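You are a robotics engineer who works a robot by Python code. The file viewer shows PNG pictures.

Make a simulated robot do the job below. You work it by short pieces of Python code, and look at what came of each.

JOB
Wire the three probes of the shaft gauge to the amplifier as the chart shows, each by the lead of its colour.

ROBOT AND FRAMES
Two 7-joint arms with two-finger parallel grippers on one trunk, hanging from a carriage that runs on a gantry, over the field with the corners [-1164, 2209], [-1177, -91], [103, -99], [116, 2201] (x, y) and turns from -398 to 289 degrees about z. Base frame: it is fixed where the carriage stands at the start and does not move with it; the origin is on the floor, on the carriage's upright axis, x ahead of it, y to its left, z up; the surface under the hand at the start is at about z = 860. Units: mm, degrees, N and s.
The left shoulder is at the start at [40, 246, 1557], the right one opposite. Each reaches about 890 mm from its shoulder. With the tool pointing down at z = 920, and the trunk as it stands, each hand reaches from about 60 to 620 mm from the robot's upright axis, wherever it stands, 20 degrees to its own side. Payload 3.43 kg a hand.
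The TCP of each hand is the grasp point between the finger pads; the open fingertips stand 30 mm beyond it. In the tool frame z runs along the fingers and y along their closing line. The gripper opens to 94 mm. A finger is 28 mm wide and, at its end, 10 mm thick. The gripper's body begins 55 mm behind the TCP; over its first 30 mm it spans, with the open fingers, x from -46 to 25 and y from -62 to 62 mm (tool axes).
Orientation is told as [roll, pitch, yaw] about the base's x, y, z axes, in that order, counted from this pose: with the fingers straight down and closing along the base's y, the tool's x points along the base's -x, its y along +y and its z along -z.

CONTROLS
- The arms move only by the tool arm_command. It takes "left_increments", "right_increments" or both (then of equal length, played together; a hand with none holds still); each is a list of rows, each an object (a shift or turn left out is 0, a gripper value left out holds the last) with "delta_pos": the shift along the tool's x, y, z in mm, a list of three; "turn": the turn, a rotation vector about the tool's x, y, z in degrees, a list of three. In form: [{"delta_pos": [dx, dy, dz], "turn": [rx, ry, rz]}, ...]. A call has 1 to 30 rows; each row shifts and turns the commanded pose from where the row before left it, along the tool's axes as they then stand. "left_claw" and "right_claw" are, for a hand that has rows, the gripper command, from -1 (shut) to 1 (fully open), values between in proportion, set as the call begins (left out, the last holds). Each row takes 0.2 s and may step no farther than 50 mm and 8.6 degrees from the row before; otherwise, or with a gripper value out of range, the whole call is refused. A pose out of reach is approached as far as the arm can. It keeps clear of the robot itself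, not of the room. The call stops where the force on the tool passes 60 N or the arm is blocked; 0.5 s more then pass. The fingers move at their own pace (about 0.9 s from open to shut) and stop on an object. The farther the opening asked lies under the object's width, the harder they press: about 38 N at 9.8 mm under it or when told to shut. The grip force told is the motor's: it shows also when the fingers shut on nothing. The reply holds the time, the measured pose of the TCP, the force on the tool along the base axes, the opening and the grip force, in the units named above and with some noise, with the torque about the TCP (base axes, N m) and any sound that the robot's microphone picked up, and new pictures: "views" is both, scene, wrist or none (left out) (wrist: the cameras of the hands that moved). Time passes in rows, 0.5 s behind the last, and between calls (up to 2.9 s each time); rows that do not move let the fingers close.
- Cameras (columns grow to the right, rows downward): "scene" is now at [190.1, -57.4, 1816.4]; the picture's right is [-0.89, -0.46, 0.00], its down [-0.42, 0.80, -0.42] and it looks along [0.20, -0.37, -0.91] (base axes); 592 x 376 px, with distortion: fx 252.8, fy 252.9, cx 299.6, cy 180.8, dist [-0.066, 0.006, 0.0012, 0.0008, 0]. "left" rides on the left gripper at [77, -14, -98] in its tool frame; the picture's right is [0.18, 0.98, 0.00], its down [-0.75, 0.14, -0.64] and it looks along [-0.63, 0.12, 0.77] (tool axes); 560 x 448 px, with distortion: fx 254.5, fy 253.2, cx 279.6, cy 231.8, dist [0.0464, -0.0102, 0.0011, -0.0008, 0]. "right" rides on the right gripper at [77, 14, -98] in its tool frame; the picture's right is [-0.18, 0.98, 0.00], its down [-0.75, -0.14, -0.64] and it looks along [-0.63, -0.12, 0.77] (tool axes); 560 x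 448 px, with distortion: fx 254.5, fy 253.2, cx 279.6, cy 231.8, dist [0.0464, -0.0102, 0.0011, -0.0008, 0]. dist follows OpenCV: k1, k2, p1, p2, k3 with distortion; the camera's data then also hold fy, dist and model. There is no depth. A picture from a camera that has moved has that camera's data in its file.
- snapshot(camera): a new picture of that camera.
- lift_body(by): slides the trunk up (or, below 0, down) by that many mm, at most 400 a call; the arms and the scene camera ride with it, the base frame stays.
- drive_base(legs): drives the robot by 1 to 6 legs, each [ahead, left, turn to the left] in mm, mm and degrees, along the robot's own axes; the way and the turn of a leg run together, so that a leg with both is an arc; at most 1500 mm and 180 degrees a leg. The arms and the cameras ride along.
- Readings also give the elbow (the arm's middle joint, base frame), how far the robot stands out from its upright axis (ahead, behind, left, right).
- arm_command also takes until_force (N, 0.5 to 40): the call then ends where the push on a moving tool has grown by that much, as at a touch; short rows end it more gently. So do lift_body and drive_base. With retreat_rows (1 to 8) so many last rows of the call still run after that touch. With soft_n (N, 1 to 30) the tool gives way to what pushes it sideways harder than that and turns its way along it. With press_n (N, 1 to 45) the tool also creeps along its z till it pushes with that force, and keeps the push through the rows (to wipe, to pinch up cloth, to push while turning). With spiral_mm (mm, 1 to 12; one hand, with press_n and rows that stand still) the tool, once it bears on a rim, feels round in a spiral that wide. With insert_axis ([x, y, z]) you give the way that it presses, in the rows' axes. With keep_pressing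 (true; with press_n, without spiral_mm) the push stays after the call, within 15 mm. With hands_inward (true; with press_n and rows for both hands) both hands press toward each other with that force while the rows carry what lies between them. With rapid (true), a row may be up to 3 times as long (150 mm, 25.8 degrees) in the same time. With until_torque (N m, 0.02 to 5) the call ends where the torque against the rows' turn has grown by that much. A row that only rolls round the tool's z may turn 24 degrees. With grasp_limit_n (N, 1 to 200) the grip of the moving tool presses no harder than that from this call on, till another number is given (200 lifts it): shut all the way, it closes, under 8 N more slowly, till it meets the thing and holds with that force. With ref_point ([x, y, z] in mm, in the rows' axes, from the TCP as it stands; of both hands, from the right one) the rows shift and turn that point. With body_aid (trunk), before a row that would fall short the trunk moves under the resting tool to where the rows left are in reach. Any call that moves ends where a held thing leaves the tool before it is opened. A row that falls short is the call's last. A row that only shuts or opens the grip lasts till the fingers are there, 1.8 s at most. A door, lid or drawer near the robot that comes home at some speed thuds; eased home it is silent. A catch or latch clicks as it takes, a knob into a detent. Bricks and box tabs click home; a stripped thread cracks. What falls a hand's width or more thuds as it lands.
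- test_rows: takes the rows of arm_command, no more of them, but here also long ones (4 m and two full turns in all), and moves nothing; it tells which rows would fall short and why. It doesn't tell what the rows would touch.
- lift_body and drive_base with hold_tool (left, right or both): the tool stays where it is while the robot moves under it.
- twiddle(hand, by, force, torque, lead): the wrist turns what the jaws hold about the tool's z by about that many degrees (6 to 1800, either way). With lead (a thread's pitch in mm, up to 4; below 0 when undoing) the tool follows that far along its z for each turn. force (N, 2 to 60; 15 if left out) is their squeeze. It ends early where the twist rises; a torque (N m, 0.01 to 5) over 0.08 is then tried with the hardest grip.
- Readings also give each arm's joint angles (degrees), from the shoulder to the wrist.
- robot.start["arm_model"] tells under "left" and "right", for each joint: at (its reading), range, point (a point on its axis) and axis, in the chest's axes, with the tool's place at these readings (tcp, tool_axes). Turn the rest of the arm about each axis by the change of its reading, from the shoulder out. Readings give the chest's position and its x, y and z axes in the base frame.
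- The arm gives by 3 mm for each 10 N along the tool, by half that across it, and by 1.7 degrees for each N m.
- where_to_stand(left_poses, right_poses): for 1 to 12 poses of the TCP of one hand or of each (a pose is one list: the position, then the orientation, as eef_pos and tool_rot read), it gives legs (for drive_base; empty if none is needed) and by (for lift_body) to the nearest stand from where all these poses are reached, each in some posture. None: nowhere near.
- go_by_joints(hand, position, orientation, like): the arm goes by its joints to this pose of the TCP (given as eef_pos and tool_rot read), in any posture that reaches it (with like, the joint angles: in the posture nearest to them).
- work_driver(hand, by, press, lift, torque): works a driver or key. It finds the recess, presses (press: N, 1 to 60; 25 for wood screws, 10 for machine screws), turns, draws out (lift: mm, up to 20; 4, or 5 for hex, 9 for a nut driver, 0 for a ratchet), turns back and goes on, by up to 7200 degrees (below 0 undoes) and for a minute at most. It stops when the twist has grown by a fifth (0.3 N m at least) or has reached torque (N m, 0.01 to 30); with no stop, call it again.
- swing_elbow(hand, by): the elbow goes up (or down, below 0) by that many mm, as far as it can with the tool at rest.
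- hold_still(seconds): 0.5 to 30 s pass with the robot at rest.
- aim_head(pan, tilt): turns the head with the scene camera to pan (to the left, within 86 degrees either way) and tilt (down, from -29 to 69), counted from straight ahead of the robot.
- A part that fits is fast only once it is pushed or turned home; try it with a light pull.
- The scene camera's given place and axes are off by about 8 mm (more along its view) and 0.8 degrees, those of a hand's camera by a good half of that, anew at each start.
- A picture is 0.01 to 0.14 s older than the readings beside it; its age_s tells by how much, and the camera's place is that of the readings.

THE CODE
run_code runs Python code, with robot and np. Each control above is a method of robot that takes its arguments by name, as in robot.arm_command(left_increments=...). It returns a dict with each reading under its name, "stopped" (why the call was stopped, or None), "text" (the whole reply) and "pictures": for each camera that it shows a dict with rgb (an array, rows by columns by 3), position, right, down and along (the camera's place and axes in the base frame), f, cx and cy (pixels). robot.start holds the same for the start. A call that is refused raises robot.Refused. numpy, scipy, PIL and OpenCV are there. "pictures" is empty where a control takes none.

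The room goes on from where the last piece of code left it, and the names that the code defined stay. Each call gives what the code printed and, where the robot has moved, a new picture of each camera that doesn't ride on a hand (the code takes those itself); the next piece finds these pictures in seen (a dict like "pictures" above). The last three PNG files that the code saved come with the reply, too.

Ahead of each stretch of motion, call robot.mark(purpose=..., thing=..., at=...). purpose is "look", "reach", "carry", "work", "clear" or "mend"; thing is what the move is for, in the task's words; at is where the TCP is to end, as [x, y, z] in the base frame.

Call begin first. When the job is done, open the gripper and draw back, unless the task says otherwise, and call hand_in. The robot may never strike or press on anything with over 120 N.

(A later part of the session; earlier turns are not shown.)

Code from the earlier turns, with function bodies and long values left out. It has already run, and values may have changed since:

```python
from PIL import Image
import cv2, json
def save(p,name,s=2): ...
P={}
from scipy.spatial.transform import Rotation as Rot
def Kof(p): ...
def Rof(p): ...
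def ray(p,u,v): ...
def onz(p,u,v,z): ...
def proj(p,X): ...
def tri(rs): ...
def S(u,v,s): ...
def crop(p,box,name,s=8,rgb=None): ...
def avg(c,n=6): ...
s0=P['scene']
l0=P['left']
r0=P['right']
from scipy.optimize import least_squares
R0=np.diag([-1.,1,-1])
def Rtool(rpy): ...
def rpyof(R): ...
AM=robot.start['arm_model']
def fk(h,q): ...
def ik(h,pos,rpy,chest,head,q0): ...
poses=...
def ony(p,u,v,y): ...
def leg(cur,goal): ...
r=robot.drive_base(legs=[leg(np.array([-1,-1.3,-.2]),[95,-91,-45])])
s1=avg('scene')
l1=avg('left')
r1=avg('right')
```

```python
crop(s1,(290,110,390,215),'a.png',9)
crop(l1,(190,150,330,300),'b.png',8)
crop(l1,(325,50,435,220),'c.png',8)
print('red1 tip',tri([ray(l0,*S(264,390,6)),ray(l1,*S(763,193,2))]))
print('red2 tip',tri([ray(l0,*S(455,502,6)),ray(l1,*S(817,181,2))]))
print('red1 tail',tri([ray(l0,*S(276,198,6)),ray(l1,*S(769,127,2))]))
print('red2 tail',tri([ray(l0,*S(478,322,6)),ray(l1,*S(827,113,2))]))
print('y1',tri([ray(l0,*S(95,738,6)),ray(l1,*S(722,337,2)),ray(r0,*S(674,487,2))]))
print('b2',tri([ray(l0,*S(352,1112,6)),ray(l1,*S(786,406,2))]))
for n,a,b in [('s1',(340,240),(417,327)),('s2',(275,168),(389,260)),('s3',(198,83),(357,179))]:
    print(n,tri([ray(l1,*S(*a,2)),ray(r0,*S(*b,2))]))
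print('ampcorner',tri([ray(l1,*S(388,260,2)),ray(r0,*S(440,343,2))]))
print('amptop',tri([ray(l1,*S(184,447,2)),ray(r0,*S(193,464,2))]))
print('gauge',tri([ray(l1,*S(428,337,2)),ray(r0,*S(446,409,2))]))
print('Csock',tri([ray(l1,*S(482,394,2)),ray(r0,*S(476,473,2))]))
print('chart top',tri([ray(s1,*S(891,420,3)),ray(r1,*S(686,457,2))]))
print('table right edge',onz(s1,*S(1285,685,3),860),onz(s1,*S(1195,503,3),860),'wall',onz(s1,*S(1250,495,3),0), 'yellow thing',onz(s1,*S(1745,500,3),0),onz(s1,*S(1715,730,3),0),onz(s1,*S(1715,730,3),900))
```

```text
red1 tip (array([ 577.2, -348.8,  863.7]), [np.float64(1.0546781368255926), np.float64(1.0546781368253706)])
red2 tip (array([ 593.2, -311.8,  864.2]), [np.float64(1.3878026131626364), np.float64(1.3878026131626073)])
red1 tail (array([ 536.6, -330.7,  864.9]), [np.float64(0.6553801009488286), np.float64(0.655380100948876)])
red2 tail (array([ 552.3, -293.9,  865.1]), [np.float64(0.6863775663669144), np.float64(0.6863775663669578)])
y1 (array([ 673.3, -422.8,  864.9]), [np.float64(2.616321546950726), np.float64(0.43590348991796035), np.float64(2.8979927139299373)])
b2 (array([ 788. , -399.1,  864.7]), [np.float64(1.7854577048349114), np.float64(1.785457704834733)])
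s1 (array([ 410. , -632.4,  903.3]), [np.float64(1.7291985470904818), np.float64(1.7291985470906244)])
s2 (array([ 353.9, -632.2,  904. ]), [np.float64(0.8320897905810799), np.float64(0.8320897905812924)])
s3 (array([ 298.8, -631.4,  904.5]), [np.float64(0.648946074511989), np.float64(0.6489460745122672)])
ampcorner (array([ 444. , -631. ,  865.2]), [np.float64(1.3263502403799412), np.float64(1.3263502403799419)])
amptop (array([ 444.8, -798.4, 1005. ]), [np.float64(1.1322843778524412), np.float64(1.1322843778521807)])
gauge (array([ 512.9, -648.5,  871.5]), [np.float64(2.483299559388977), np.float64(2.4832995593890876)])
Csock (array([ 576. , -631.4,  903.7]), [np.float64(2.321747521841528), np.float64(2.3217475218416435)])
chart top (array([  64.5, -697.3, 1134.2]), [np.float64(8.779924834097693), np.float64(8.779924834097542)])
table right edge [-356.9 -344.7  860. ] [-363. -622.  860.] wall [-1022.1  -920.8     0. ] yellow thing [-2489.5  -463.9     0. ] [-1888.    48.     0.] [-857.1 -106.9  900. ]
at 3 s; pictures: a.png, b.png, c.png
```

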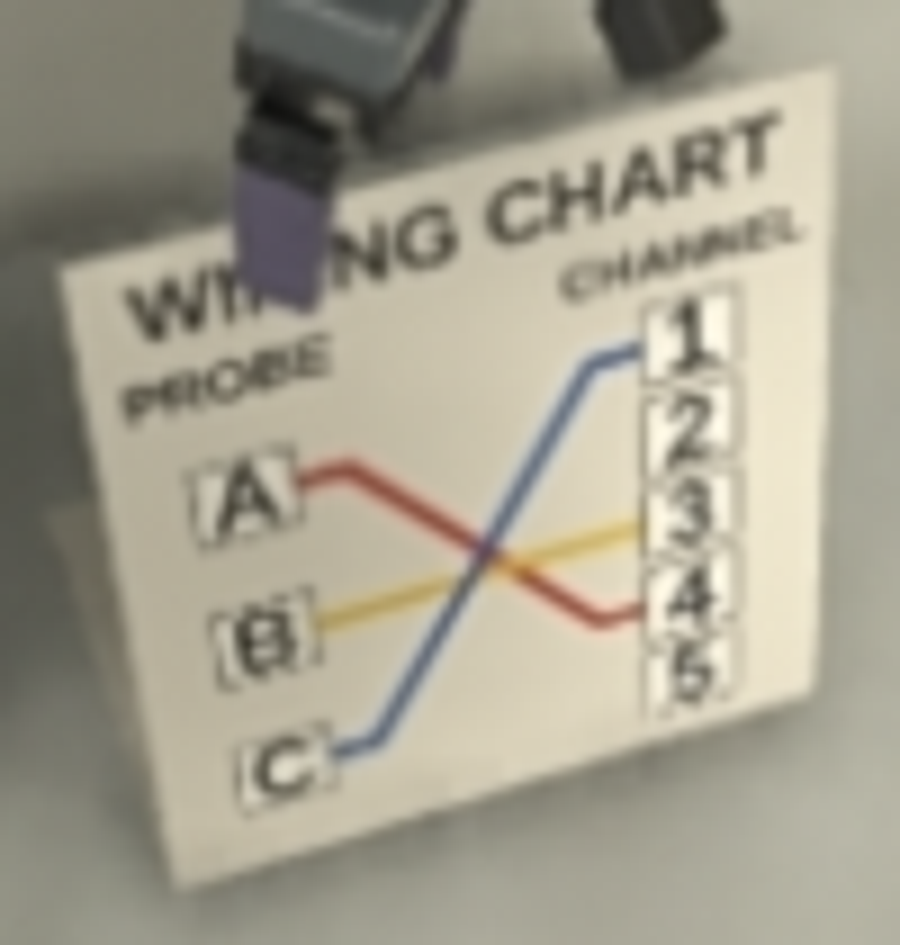

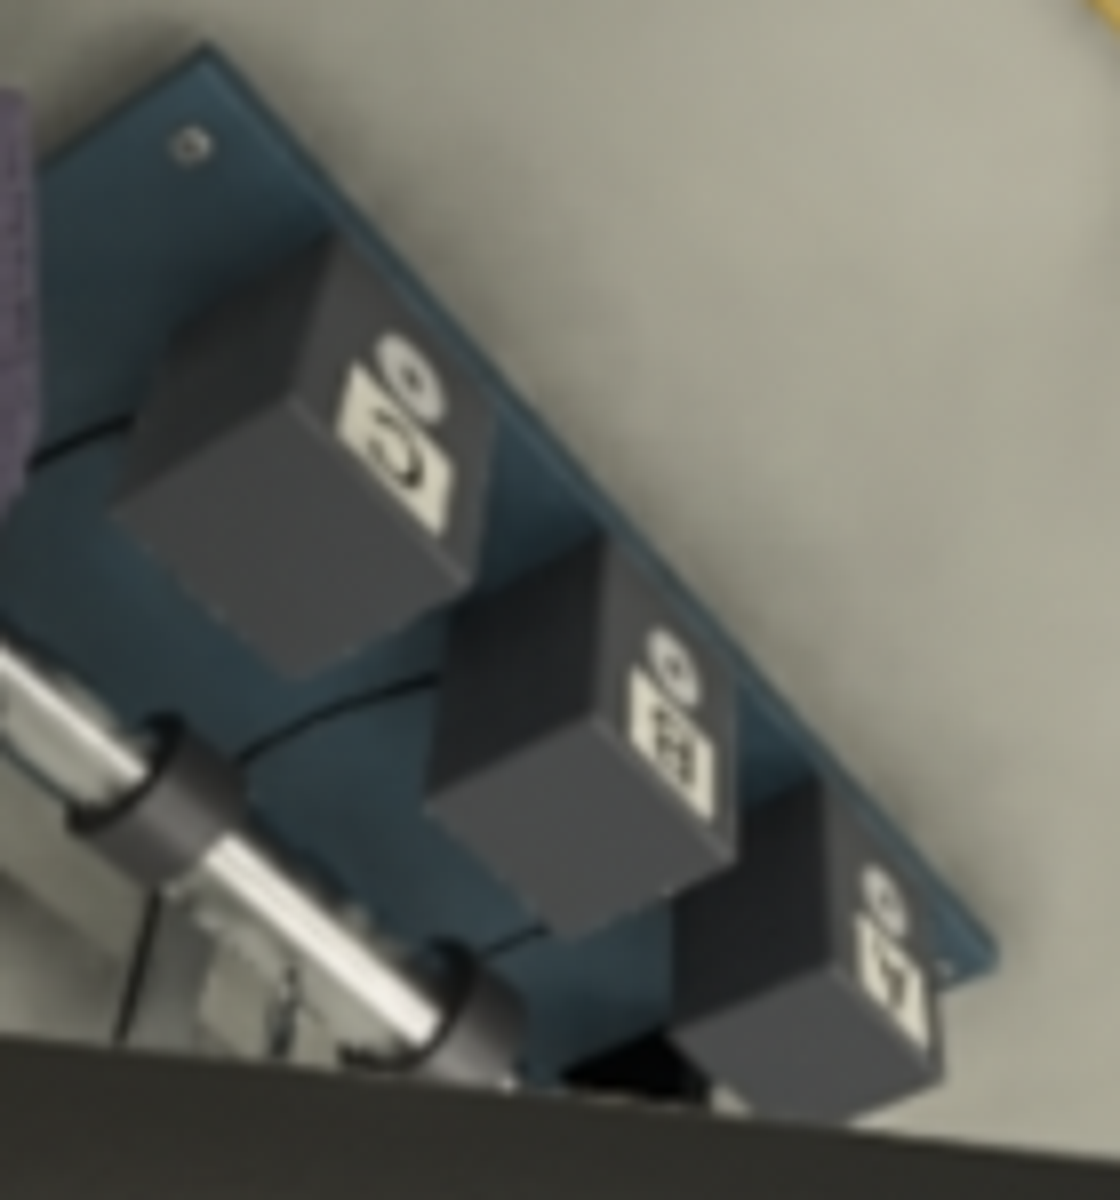

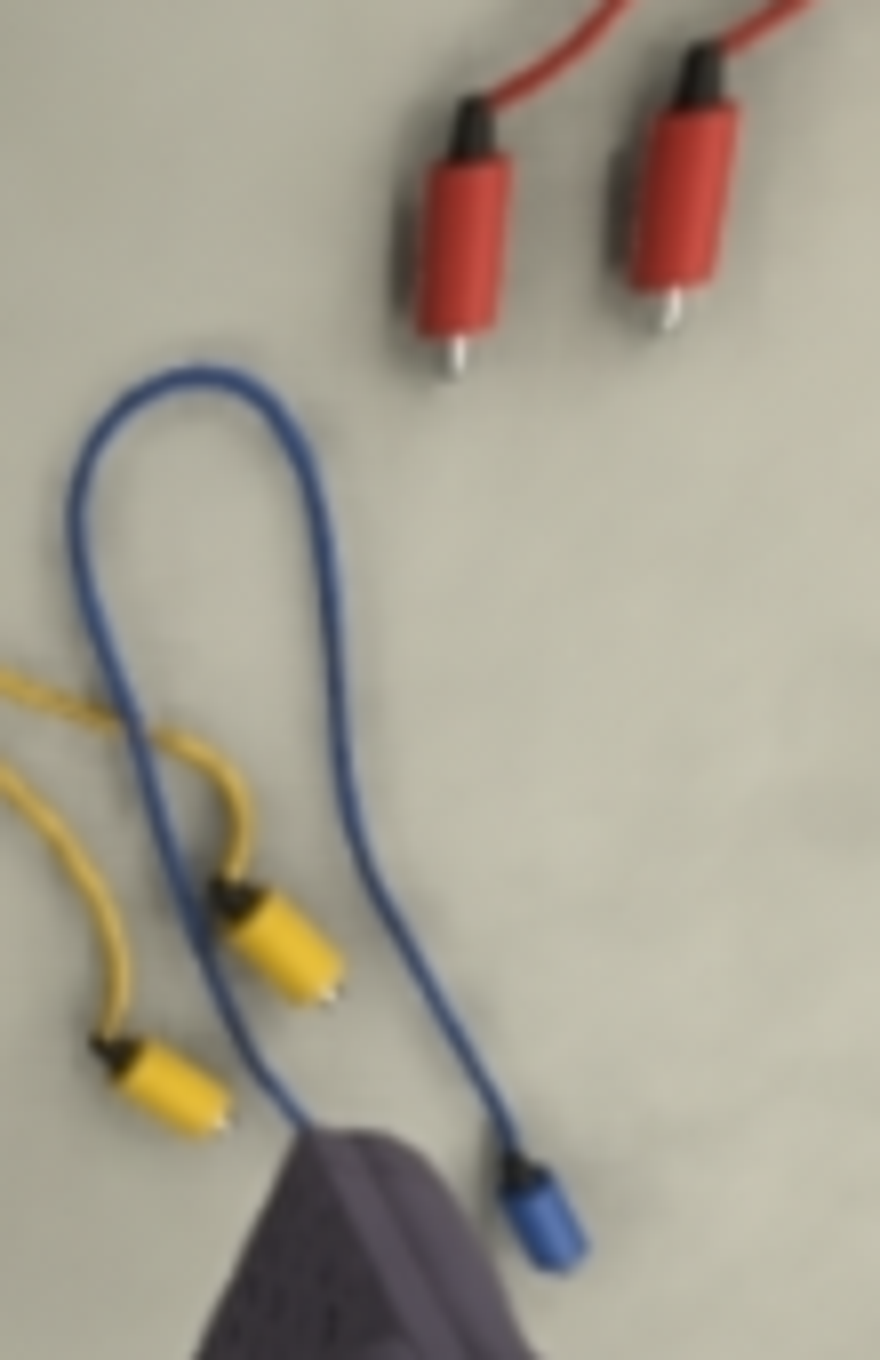

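```python
robot.mark(purpose="reach",thing="blue lead: face the bench and lower the trunk",at=[470,-471,1020])
r=robot.drive_base(legs=[[0,0,-45]],hold_tool='left')
print(r['text'])
if not r['stopped'] and r['robot x, y, heading'][2]<-85:
    r=robot.lift_body(by=-200); print(r['text'])
    robot.mark(purpose="look",thing="leads and sockets, with the head camera",at=[470,-471,1020])
    r=robot.aim_head(pan=45,tilt=55)
s2=avg('scene');l2=avg('left')
save(s2,'a.png',3);save(l2,'b.png',2)
```

```text
t: 3.3
left_eef_pos: [469.7, -471.5, 1220.0]
left_tool_rot: [-0.1, -0.1, -44.8]
left_force: [-0.2, -0.8, -0.3]
left_torque: [0.0, -0.01, -0.02]
left_grip_width: 93.9
left_finger_force: 0.1
left_joint angles: [30.7, -11.1, -27.2, 82.5, 11.8, -115.0, 20.0]
left_elbow: [376.6, -144.5, 1289.0]
right_eef_pos: [-38.2, -663.9, 1207.8]
right_tool_rot: [0.0, 0.0, -46.6]
right_force: [-0.2, 0.3, 1.0]
right_torque: [-0.01, 0.03, -0.01]
right_grip_width: 93.9
right_finger_force: 0.1
right_joint angles: [-20.6, 108.7, -10.8, 116.6, -53.7, 2.2, 119.1]
right_elbow: [-242.7, -557.9, 1643.8]
trunk travel left (down, up): [-710.0, 71.0]
robot x, y, heading: [98.2, -88.0, -46.7]
stands out: [582.0, 94.0, 313.0, 646.0]
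chest position: [98.9, -89.0, 1556.9]
chest axes: [[0.6866, -0.7271, -0.0001], [0.7271, 0.6866, 0.0], [0.0001, 0.0, 1.0]]
head pan, tilt: [-62.3, 65.2]
cut short: leg 1
at 3 s; pictures: scene, a.png, b.png
```

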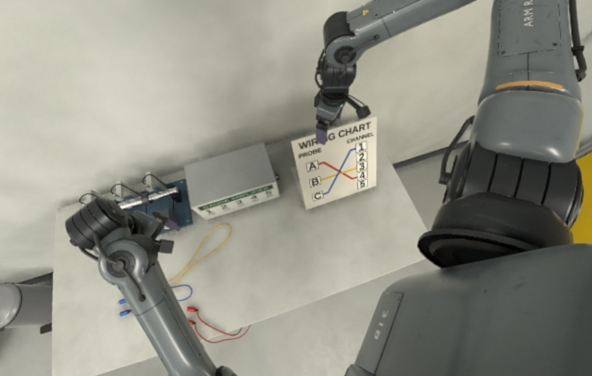

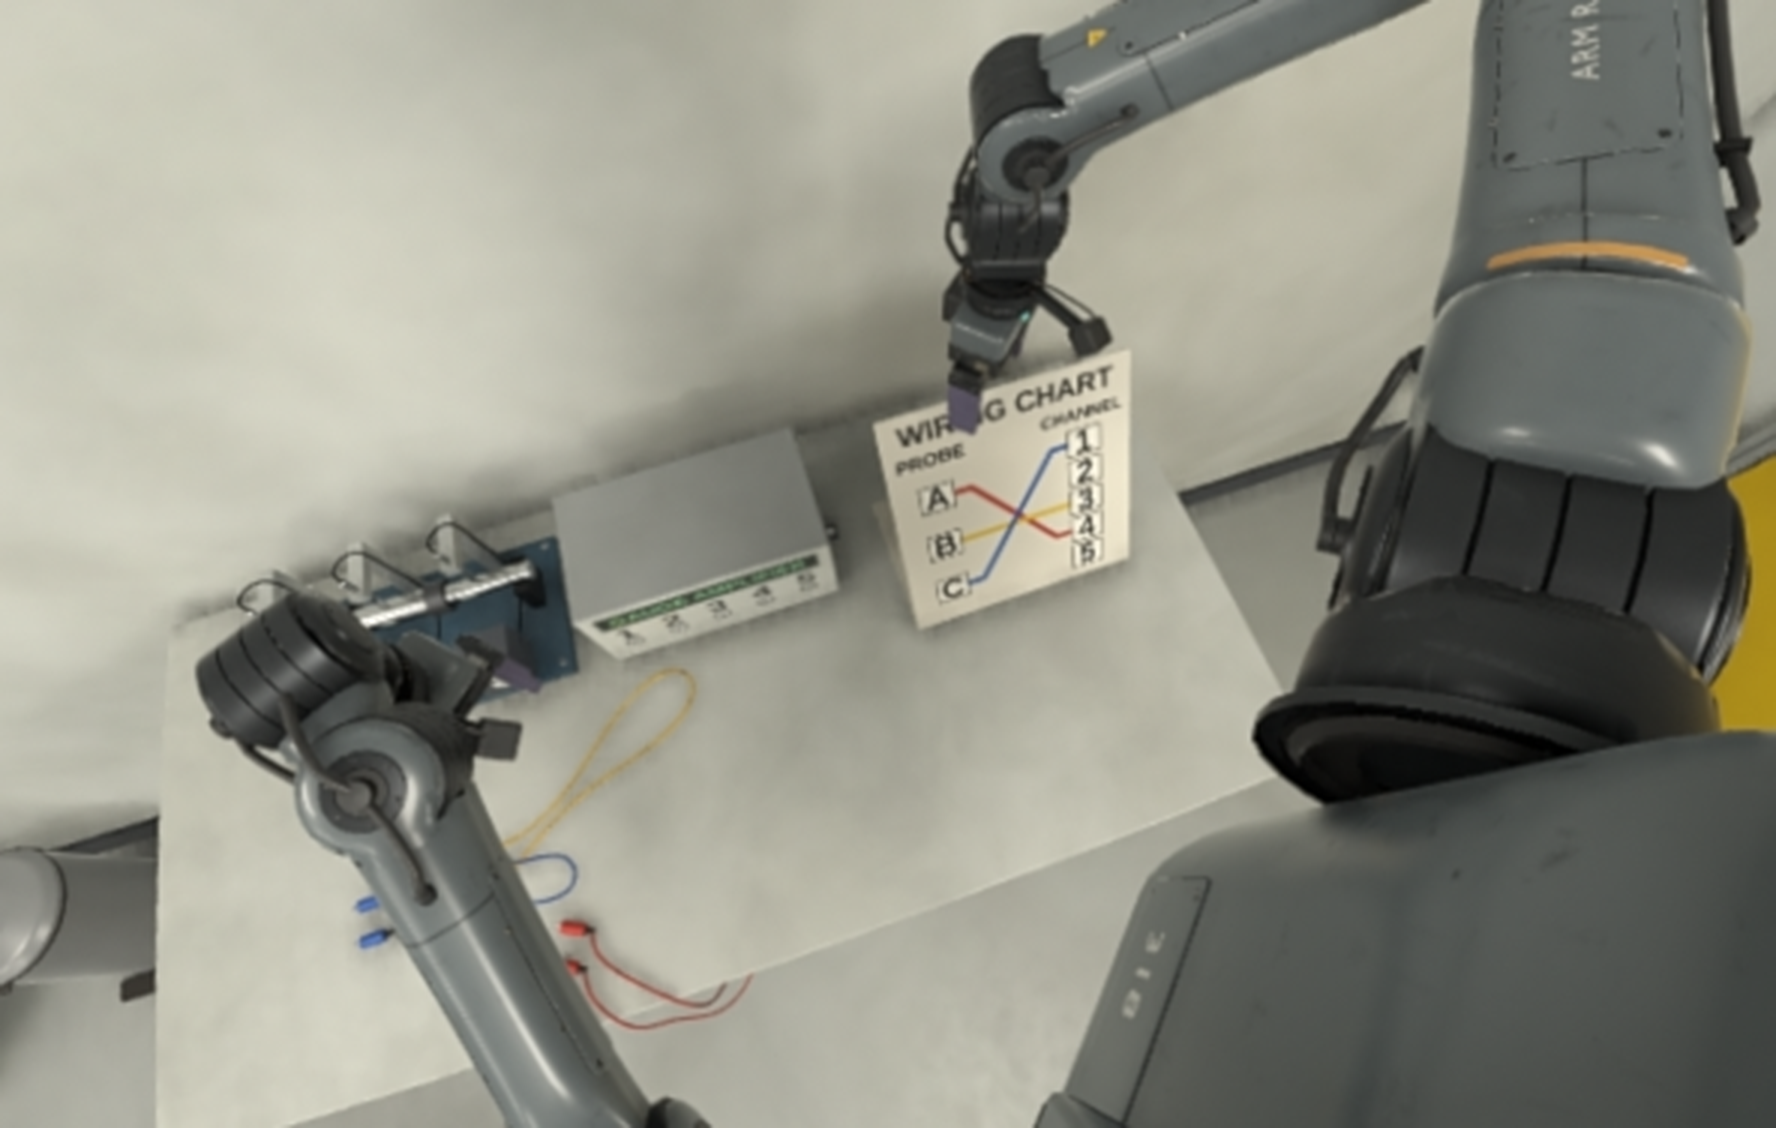

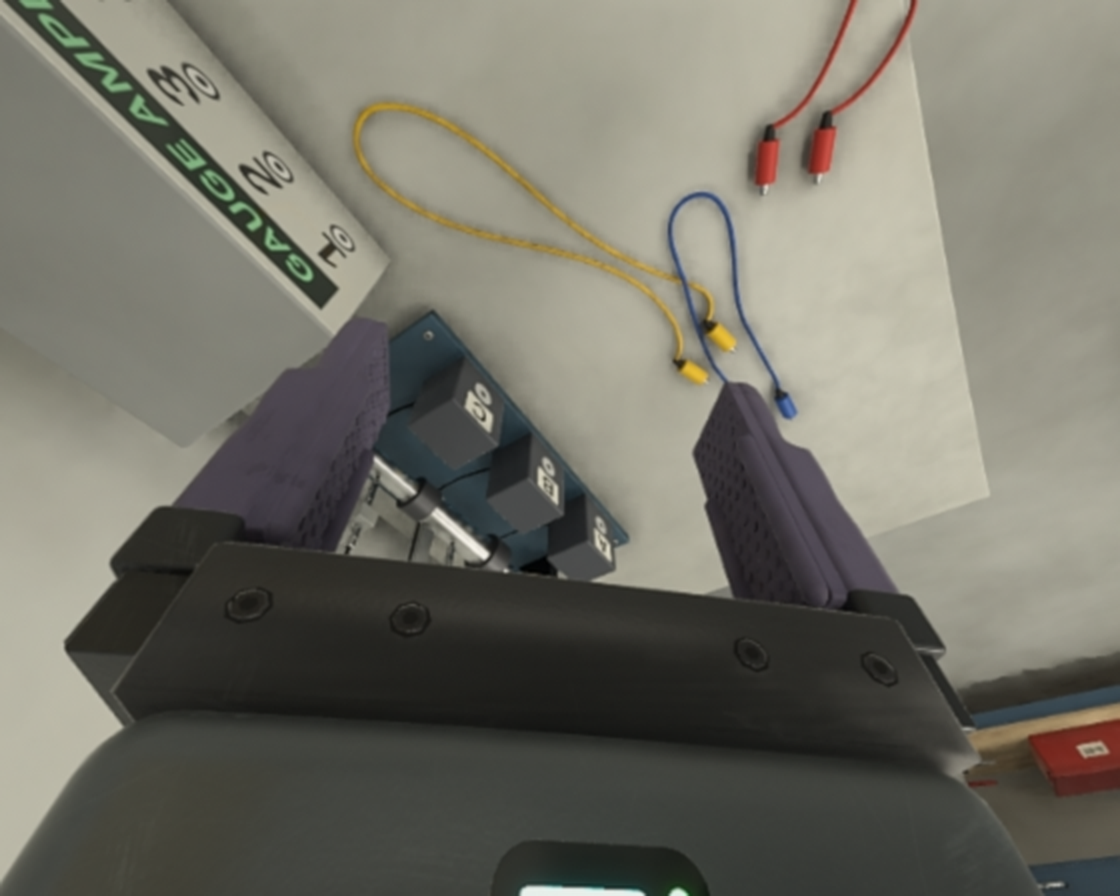

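```python
from scipy.spatial.transform import Slerp
from scipy.interpolate import CubicSpline, PchipInterpolator
def state(n=4):
    rs=[robot.snapshot(camera='left') for i in range(n)]
    return rs
rr=robot.snapshot(camera='left'); print(rr.keys()); print(rr['text'])
def rows_from(p0,Ra,poses):
    rows=[]
    for p,Rb in poses:
        rows.append({'delta_pos':[float(x) for x in Ra.T@(p-p0)],'turn':[float(x) for x in Rot.from_matrix(Ra.T@Rb).as_rotvec(degrees=True)]})
        p0,Ra=p,Rb
    return rows
def path(p0,rpy0,wps,step=40,ang=7.5,ease=True):
    Q=np.array([list(p0)+list(rpy0)]+[list(p)+list(r) for p,r in wps],float)
    d=np.diff(Q,axis=0);c=np.maximum(np.linalg.norm(d[:,:3],axis=1)/step,np.linalg.norm(d[:,3:],axis=1)/ang)+1e-6
    s=np.r_[0,np.cumsum(c)];f=PchipInterpolator(s,Q)
    n=max(1,int(np.ceil(s[-1])))
    while True:
        w=np.ones(n)
        if ease and n>=2: w=np.r_[.5,np.ones(n-1),.5]
        t=np.cumsum(w)/w.sum()*s[-1];q=f(t)
        rows=rows_from(np.array(p0,float),Rtool(rpy0),[(x[:3],Rtool(x[3:])) for x in q])
        if max(np.linalg.norm(r['delta_pos']) for r in rows)<49.5 and max(np.linalg.norm(r['turn']) for r in rows)<8.5: return rows
        n+=1
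def claw(w): return w/94*2-1
rows=path(r['left_eef_pos'],r['left_tool_rot'],[([680,-430,1210],[0,-25,-20])])
print(len(rows),robot.test_rows(left_increments=rows)['text'])
for n,(u,v) in dict(b1tail=(177,1018),b1tip=(239,1140),b2tail=(322,1046),b2tip=(377,1160),y1tail=(30,652),y1tip=(151,815)).items(): print(n,onz(l0,*S(u,v,6),865))
crop(l1,(110,145,220,290),'a.png',8);crop(l1,(330,175,460,315),'b.png',8)
```

```text
dict_keys(['stopped', 'text', 'taken', 'pictures'])
taken
7 every row is in reach
b1tail [ 764.  -439.5  865. ]
b1tip [ 808.2 -438.8  865. ]
b2tail [ 765.9 -400.5  865. ]
b2tip [ 808.1 -398.5  865. ]
y1tail [ 654.8 -431.2  865. ]
y1tip [ 696.2 -419.7  865. ]
at 3 s; pictures: scene, a.png, b.png
```

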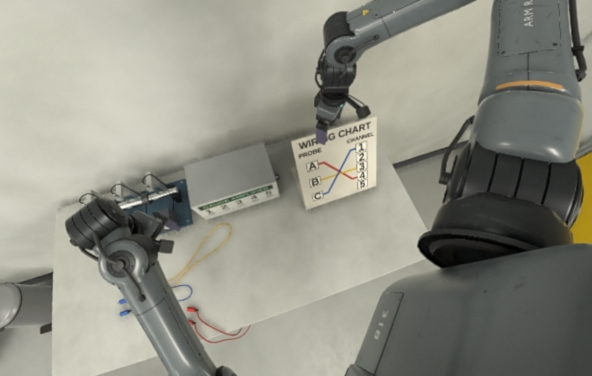

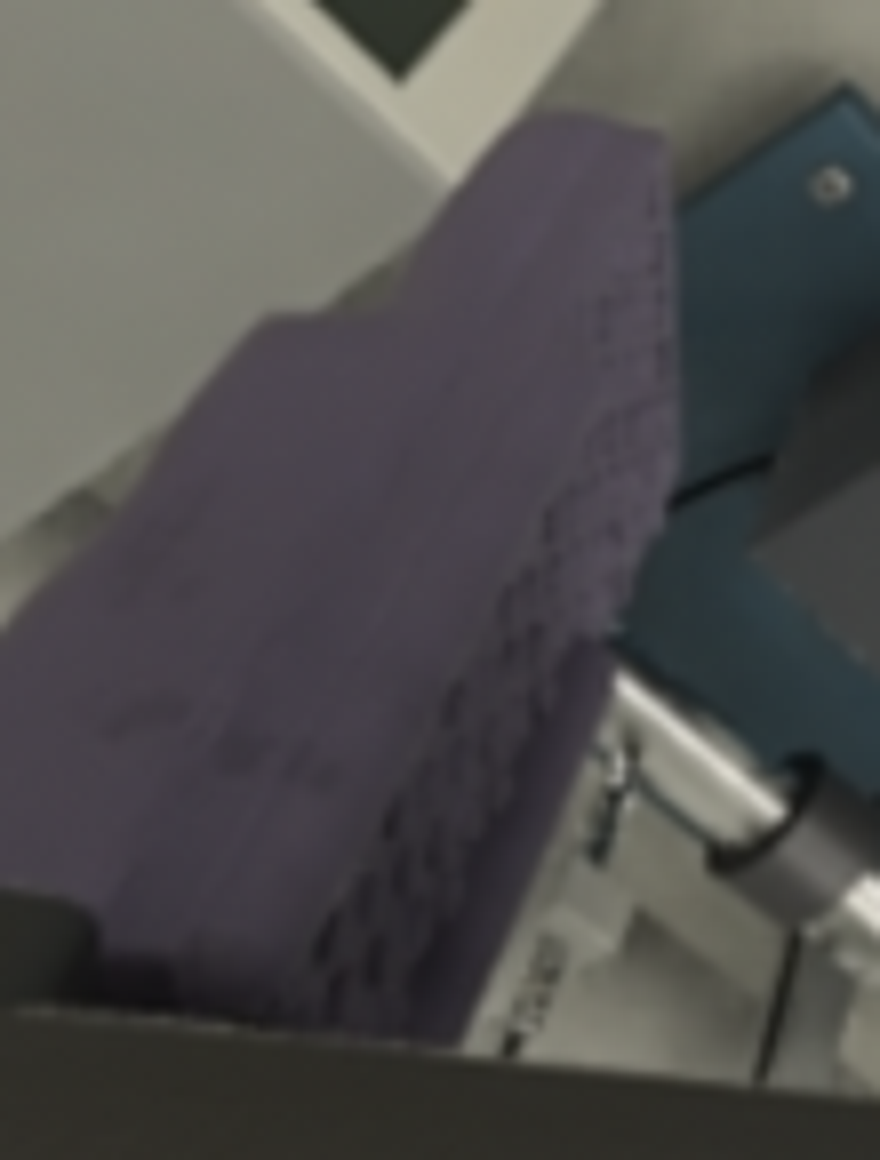

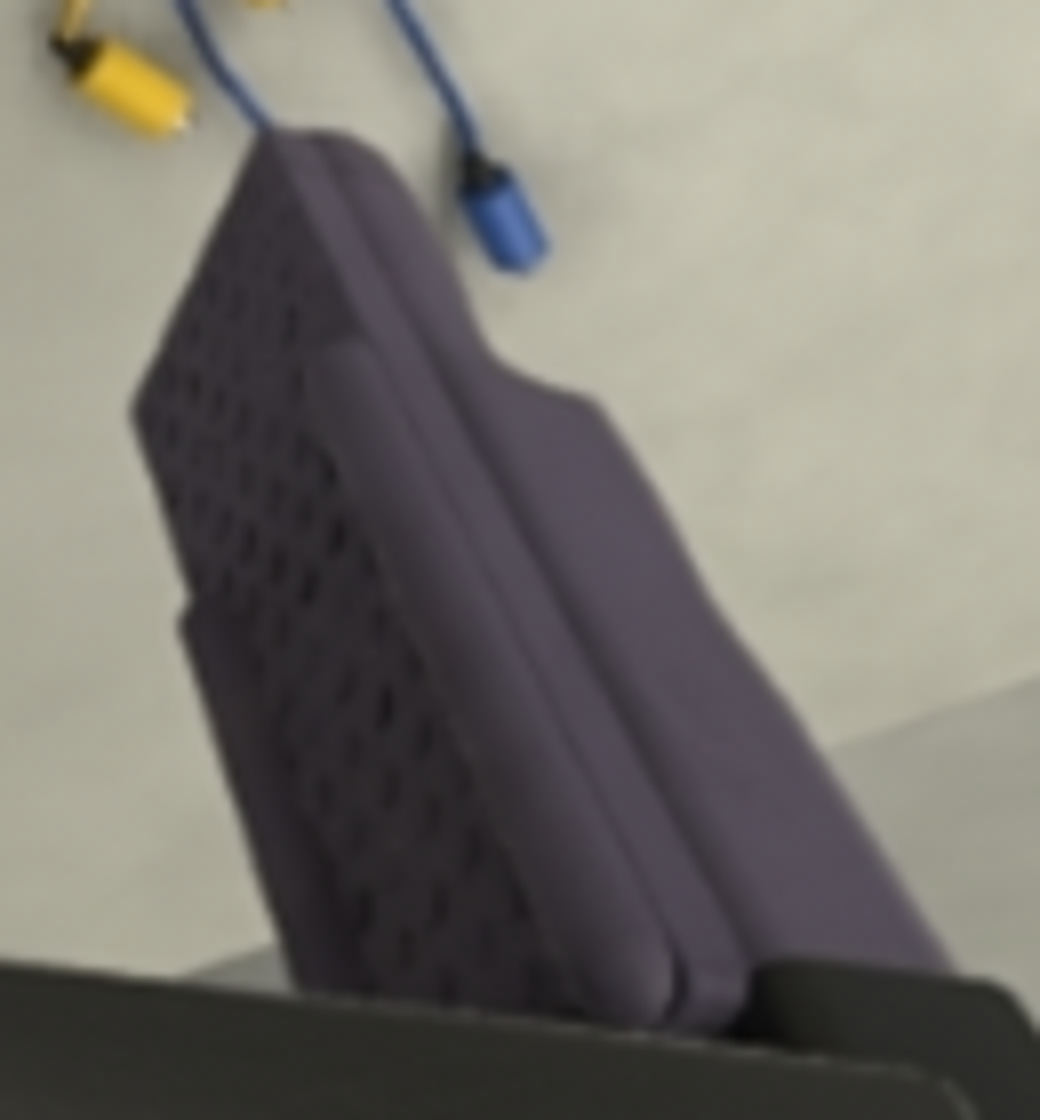

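```python
VIEWS={'l0':l0,'l1':l1}
def brief(r):
    print('t',r['t'],'pos',r['left_eef_pos'],'rot',r['left_tool_rot'],'F',r['left_force'],'T',r['left_torque'],'w',r['left_grip_width'],r['left_finger_force'],'stop',r['stopped'])
    print('  q',r['left_joint angles'],'elbow',r['left_elbow'],'chest',r['chest position'],r['robot x, y, heading'])
    for l in r['text'].split('\n'):
        if not l.startswith(('t:','left_eef','left_tool','left_force:','left_torque:','left_grip','left_finger','left_joint','left_elbow','right_','trunk travel','robot x','stands out','chest','head pan')): print('  *',l)
robot.mark(purpose="reach",thing="blue lead's first plug",at=[680,-430,1010])
r=robot.arm_command(left_increments=rows,left_claw=claw(31)); brief(r)
VIEWS['l3']=avg('left')
r=robot.drive_base(legs=[[0,0,-43.3]],hold_tool='left'); brief(r)
if not r['stopped'] and r['robot x, y, heading'][2]<-85:
    r=robot.lift_body(by=-200); brief(r)
VIEWS['l4']=avg('left')
save(VIEWS['l3'],'a.png',2);save(VIEWS['l4'],'b.png',2)
```

```text
t 5.2 pos [679.9, -430.7, 1209.8] rot [-0.1, -24.9, -19.7] F [0.2, -0.8, 0.4] T [0.02, 0.0, 0.01] w 30.7 0.0 stop None
  q [33.5, 6.6, -26.0, 80.6, 18.0, -92.5, 30.9] elbow [466.3, -83.7, 1288.4] chest [98.9, -89.0, 1556.9] [98.2, -88.0, -46.7]
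  * left joints allow a turn about the tool's z of: [300.0, -210.0]
t 11.9 pos [675.4, -435.9, 1210.2] rot [-0.3, -24.9, -20.5] F [-0.5, -0.1, 0.7] T [0.0, -0.04, 0.03] w 30.7 0.1 stop None
  q [-10.5, 21.7, 26.7, 116.9, 31.4, -100.9, 18.9] elbow [482.0, -103.7, 1247.2] chest [99.0, -89.0, 1556.9] [97.8, -89.6, -90.2]
t 14.9 pos [676.6, -436.2, 1011.1] rot [-0.2, -24.9, -20.6] F [0.7, 0.1, 0.3] T [-0.02, 0.0, 0.03] w 30.7 0.0 stop None
  q [-10.5, 21.7, 26.8, 116.9, 31.4, -101.0, 18.8] elbow [483.5, -102.5, 1048.5] chest [99.3, -90.5, 1357.3] [97.8, -89.6, -90.2]
at 15 s; pictures: scene, a.png, b.png
```

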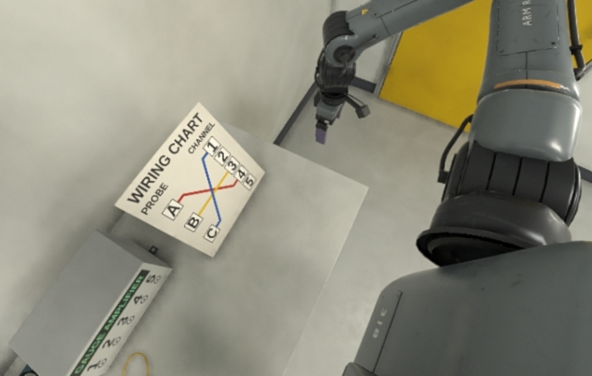

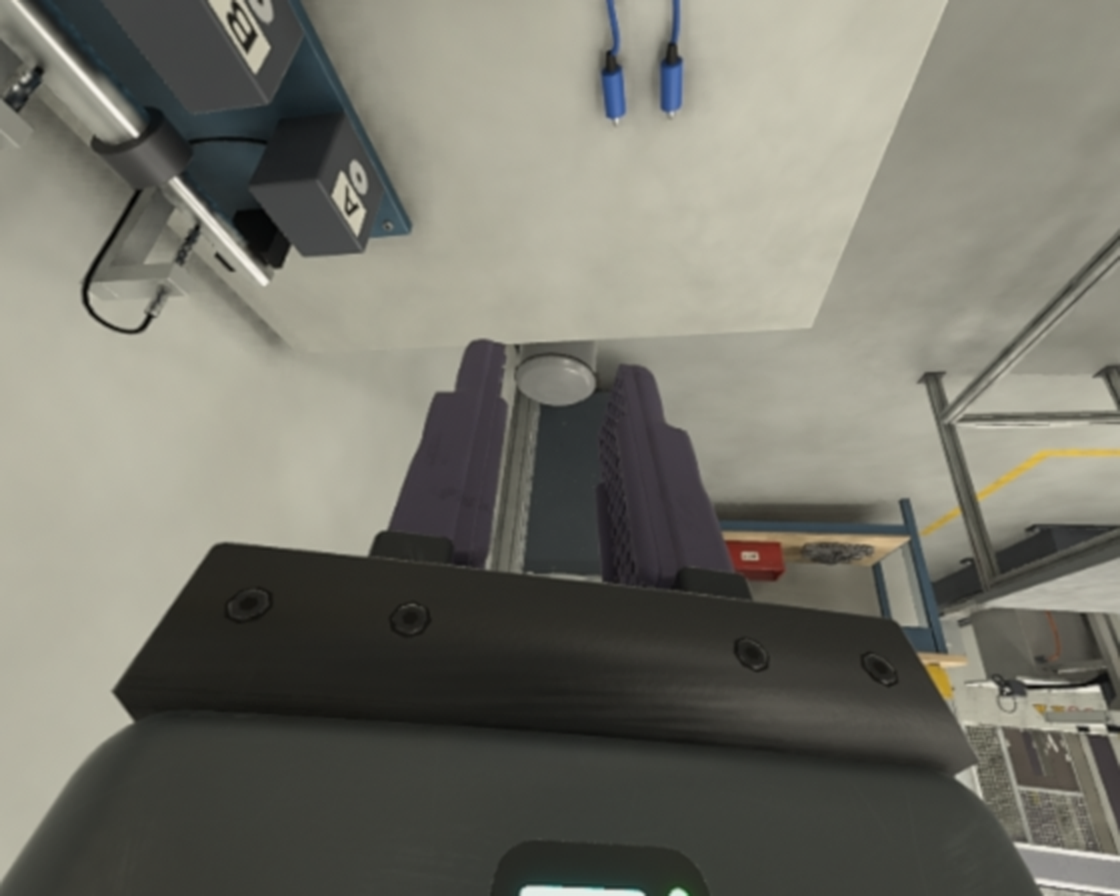

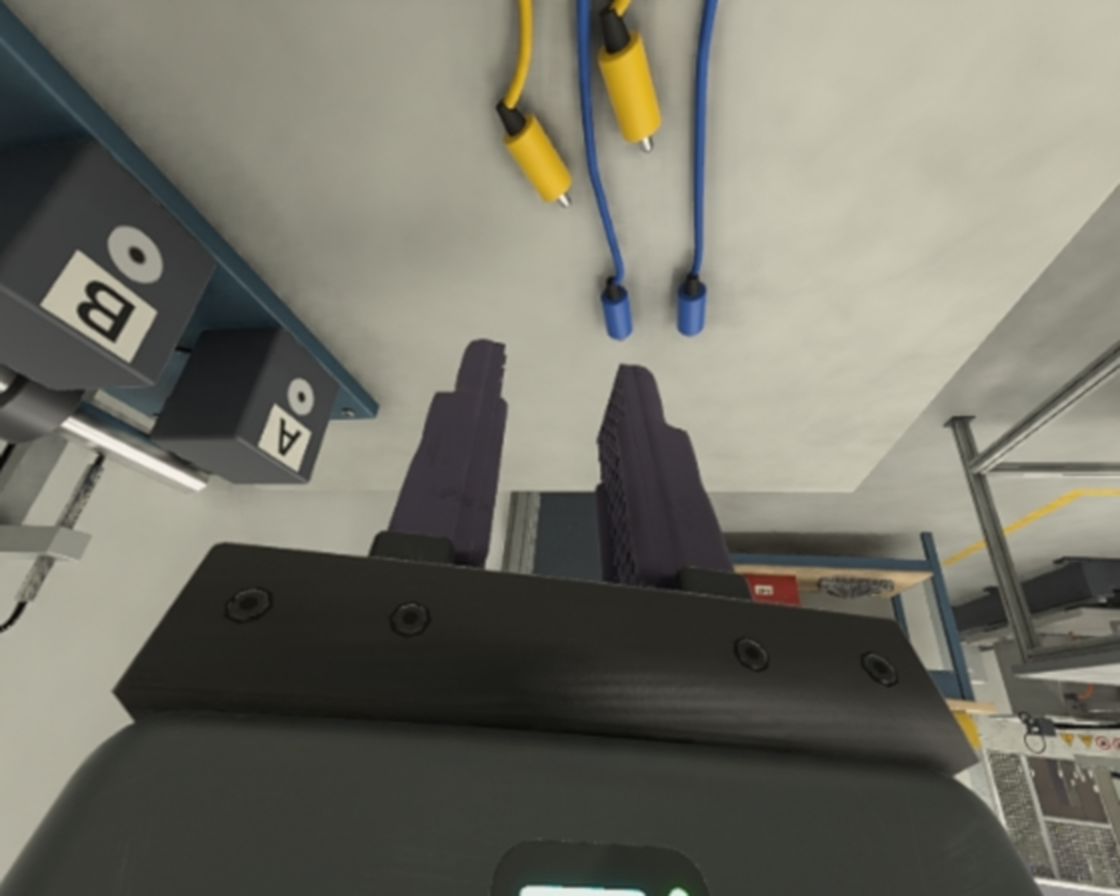

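```python
robot.mark(purpose="look",thing="leads and sockets, with the head camera",at=[677,-436,1011])
r=robot.aim_head(pan=42,tilt=52); brief(r)
s3=avg('scene');save(s3,'a.png',3)
l3=VIEWS['l3'];l4=VIEWS['l4']
# nominal camera-in-tool
for p,pos,rot in [(l0,robot.start['left_eef_pos'],robot.start['left_tool_rot']),(l1,[469.8,-471.3,1219.6],[0,.1,-45]),(l3,[679.9,-430.7,1209.8],[-.1,-24.9,-19.7]),(l4,[676.6,-436.2,1011.1],[-.2,-24.9,-20.6]),(l4,r['left_eef_pos'],r['left_tool_rot'])]:
    Rt=Rtool(rot);print(Rt.T@(p['position']-pos),np.round(Rt.T@Rof(p),4).T.tolist())
for i in range(4):
    q=robot.snapshot(camera='left')['pictures']['left'];print(q['position'].tolist(),q['along'].tolist())
def mosaic(items,name,h=20,s=10,cols=4):
    n=len(items);W=2*h*s;rows=(n+cols-1)//cols
    M=Image.new('RGB',(W*min(cols,n),W*rows))
    for i,(p,u,v) in enumerate(items):
        u=int(round(u));v=int(round(v))
        M.paste(Image.fromarray(p['rgb']).crop((u-h,v-h,u+h,v+h)).resize((W,W),Image.BICUBIC),((i%cols)*W,(i//cols)*W))
    M.save(name)
crop(l4,(235,0,375,115),'b.png',9);crop(l4,(220,125,370,250),'c.png',9)
```

```text
t 17.1 pos [676.7, -436.0, 1010.6] rot [-0.2, -24.9, -20.6] F [-0.1, -0.2, -0.5] T [0.0, 0.02, 0.01] w 30.7 0.0 stop None
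  q [-10.5, 21.7, 26.7, 116.9, 31.4, -100.9, 18.8] elbow [483.5, -102.5, 1048.5] chest [99.3, -90.4, 1357.3] [97.8, -89.6, -90.2]
[ 76.5 -13.8 -97. ] [[0.1851, 0.9828, 0.0016], [-0.7531, 0.1428, -0.6422], [-0.6313, 0.1177, 0.7666]]
[ 77.9 -15.6 -97.1] [[0.1862, 0.9824, -0.0012], [-0.7516, 0.1416, -0.6443], [-0.6329, 0.1207, 0.7648]]
[ 76.8 -14.5 -98.4] [[0.1836, 0.983, -0.0016], [-0.7544, 0.1399, -0.6413], [-0.6302, 0.1191, 0.7673]]
[ 77.  -15.3 -96.5] [[0.1837, 0.9829, 0.0013], [-0.7532, 0.1416, -0.6422], [-0.6315, 0.1169, 0.7665]]
[ 76.8 -15.5 -97. ] [[0.1837, 0.9829, 0.0013], [-0.7532, 0.1416, -0.6422], [-0.6315, 0.1169, 0.7665]]
[568.0, -411.2, 1065.8] [0.8787, -0.2081, -0.4296]
[568.0, -411.2, 1065.8] [0.8787, -0.2081, -0.4296]
[568.0, -411.2, 1065.8] [0.8787, -0.2081, -0.4296]
[568.0, -411.2, 1065.8] [0.8787, -0.2081, -0.4296]
at 17 s; pictures: scene, a.png, b.png, c.png
```

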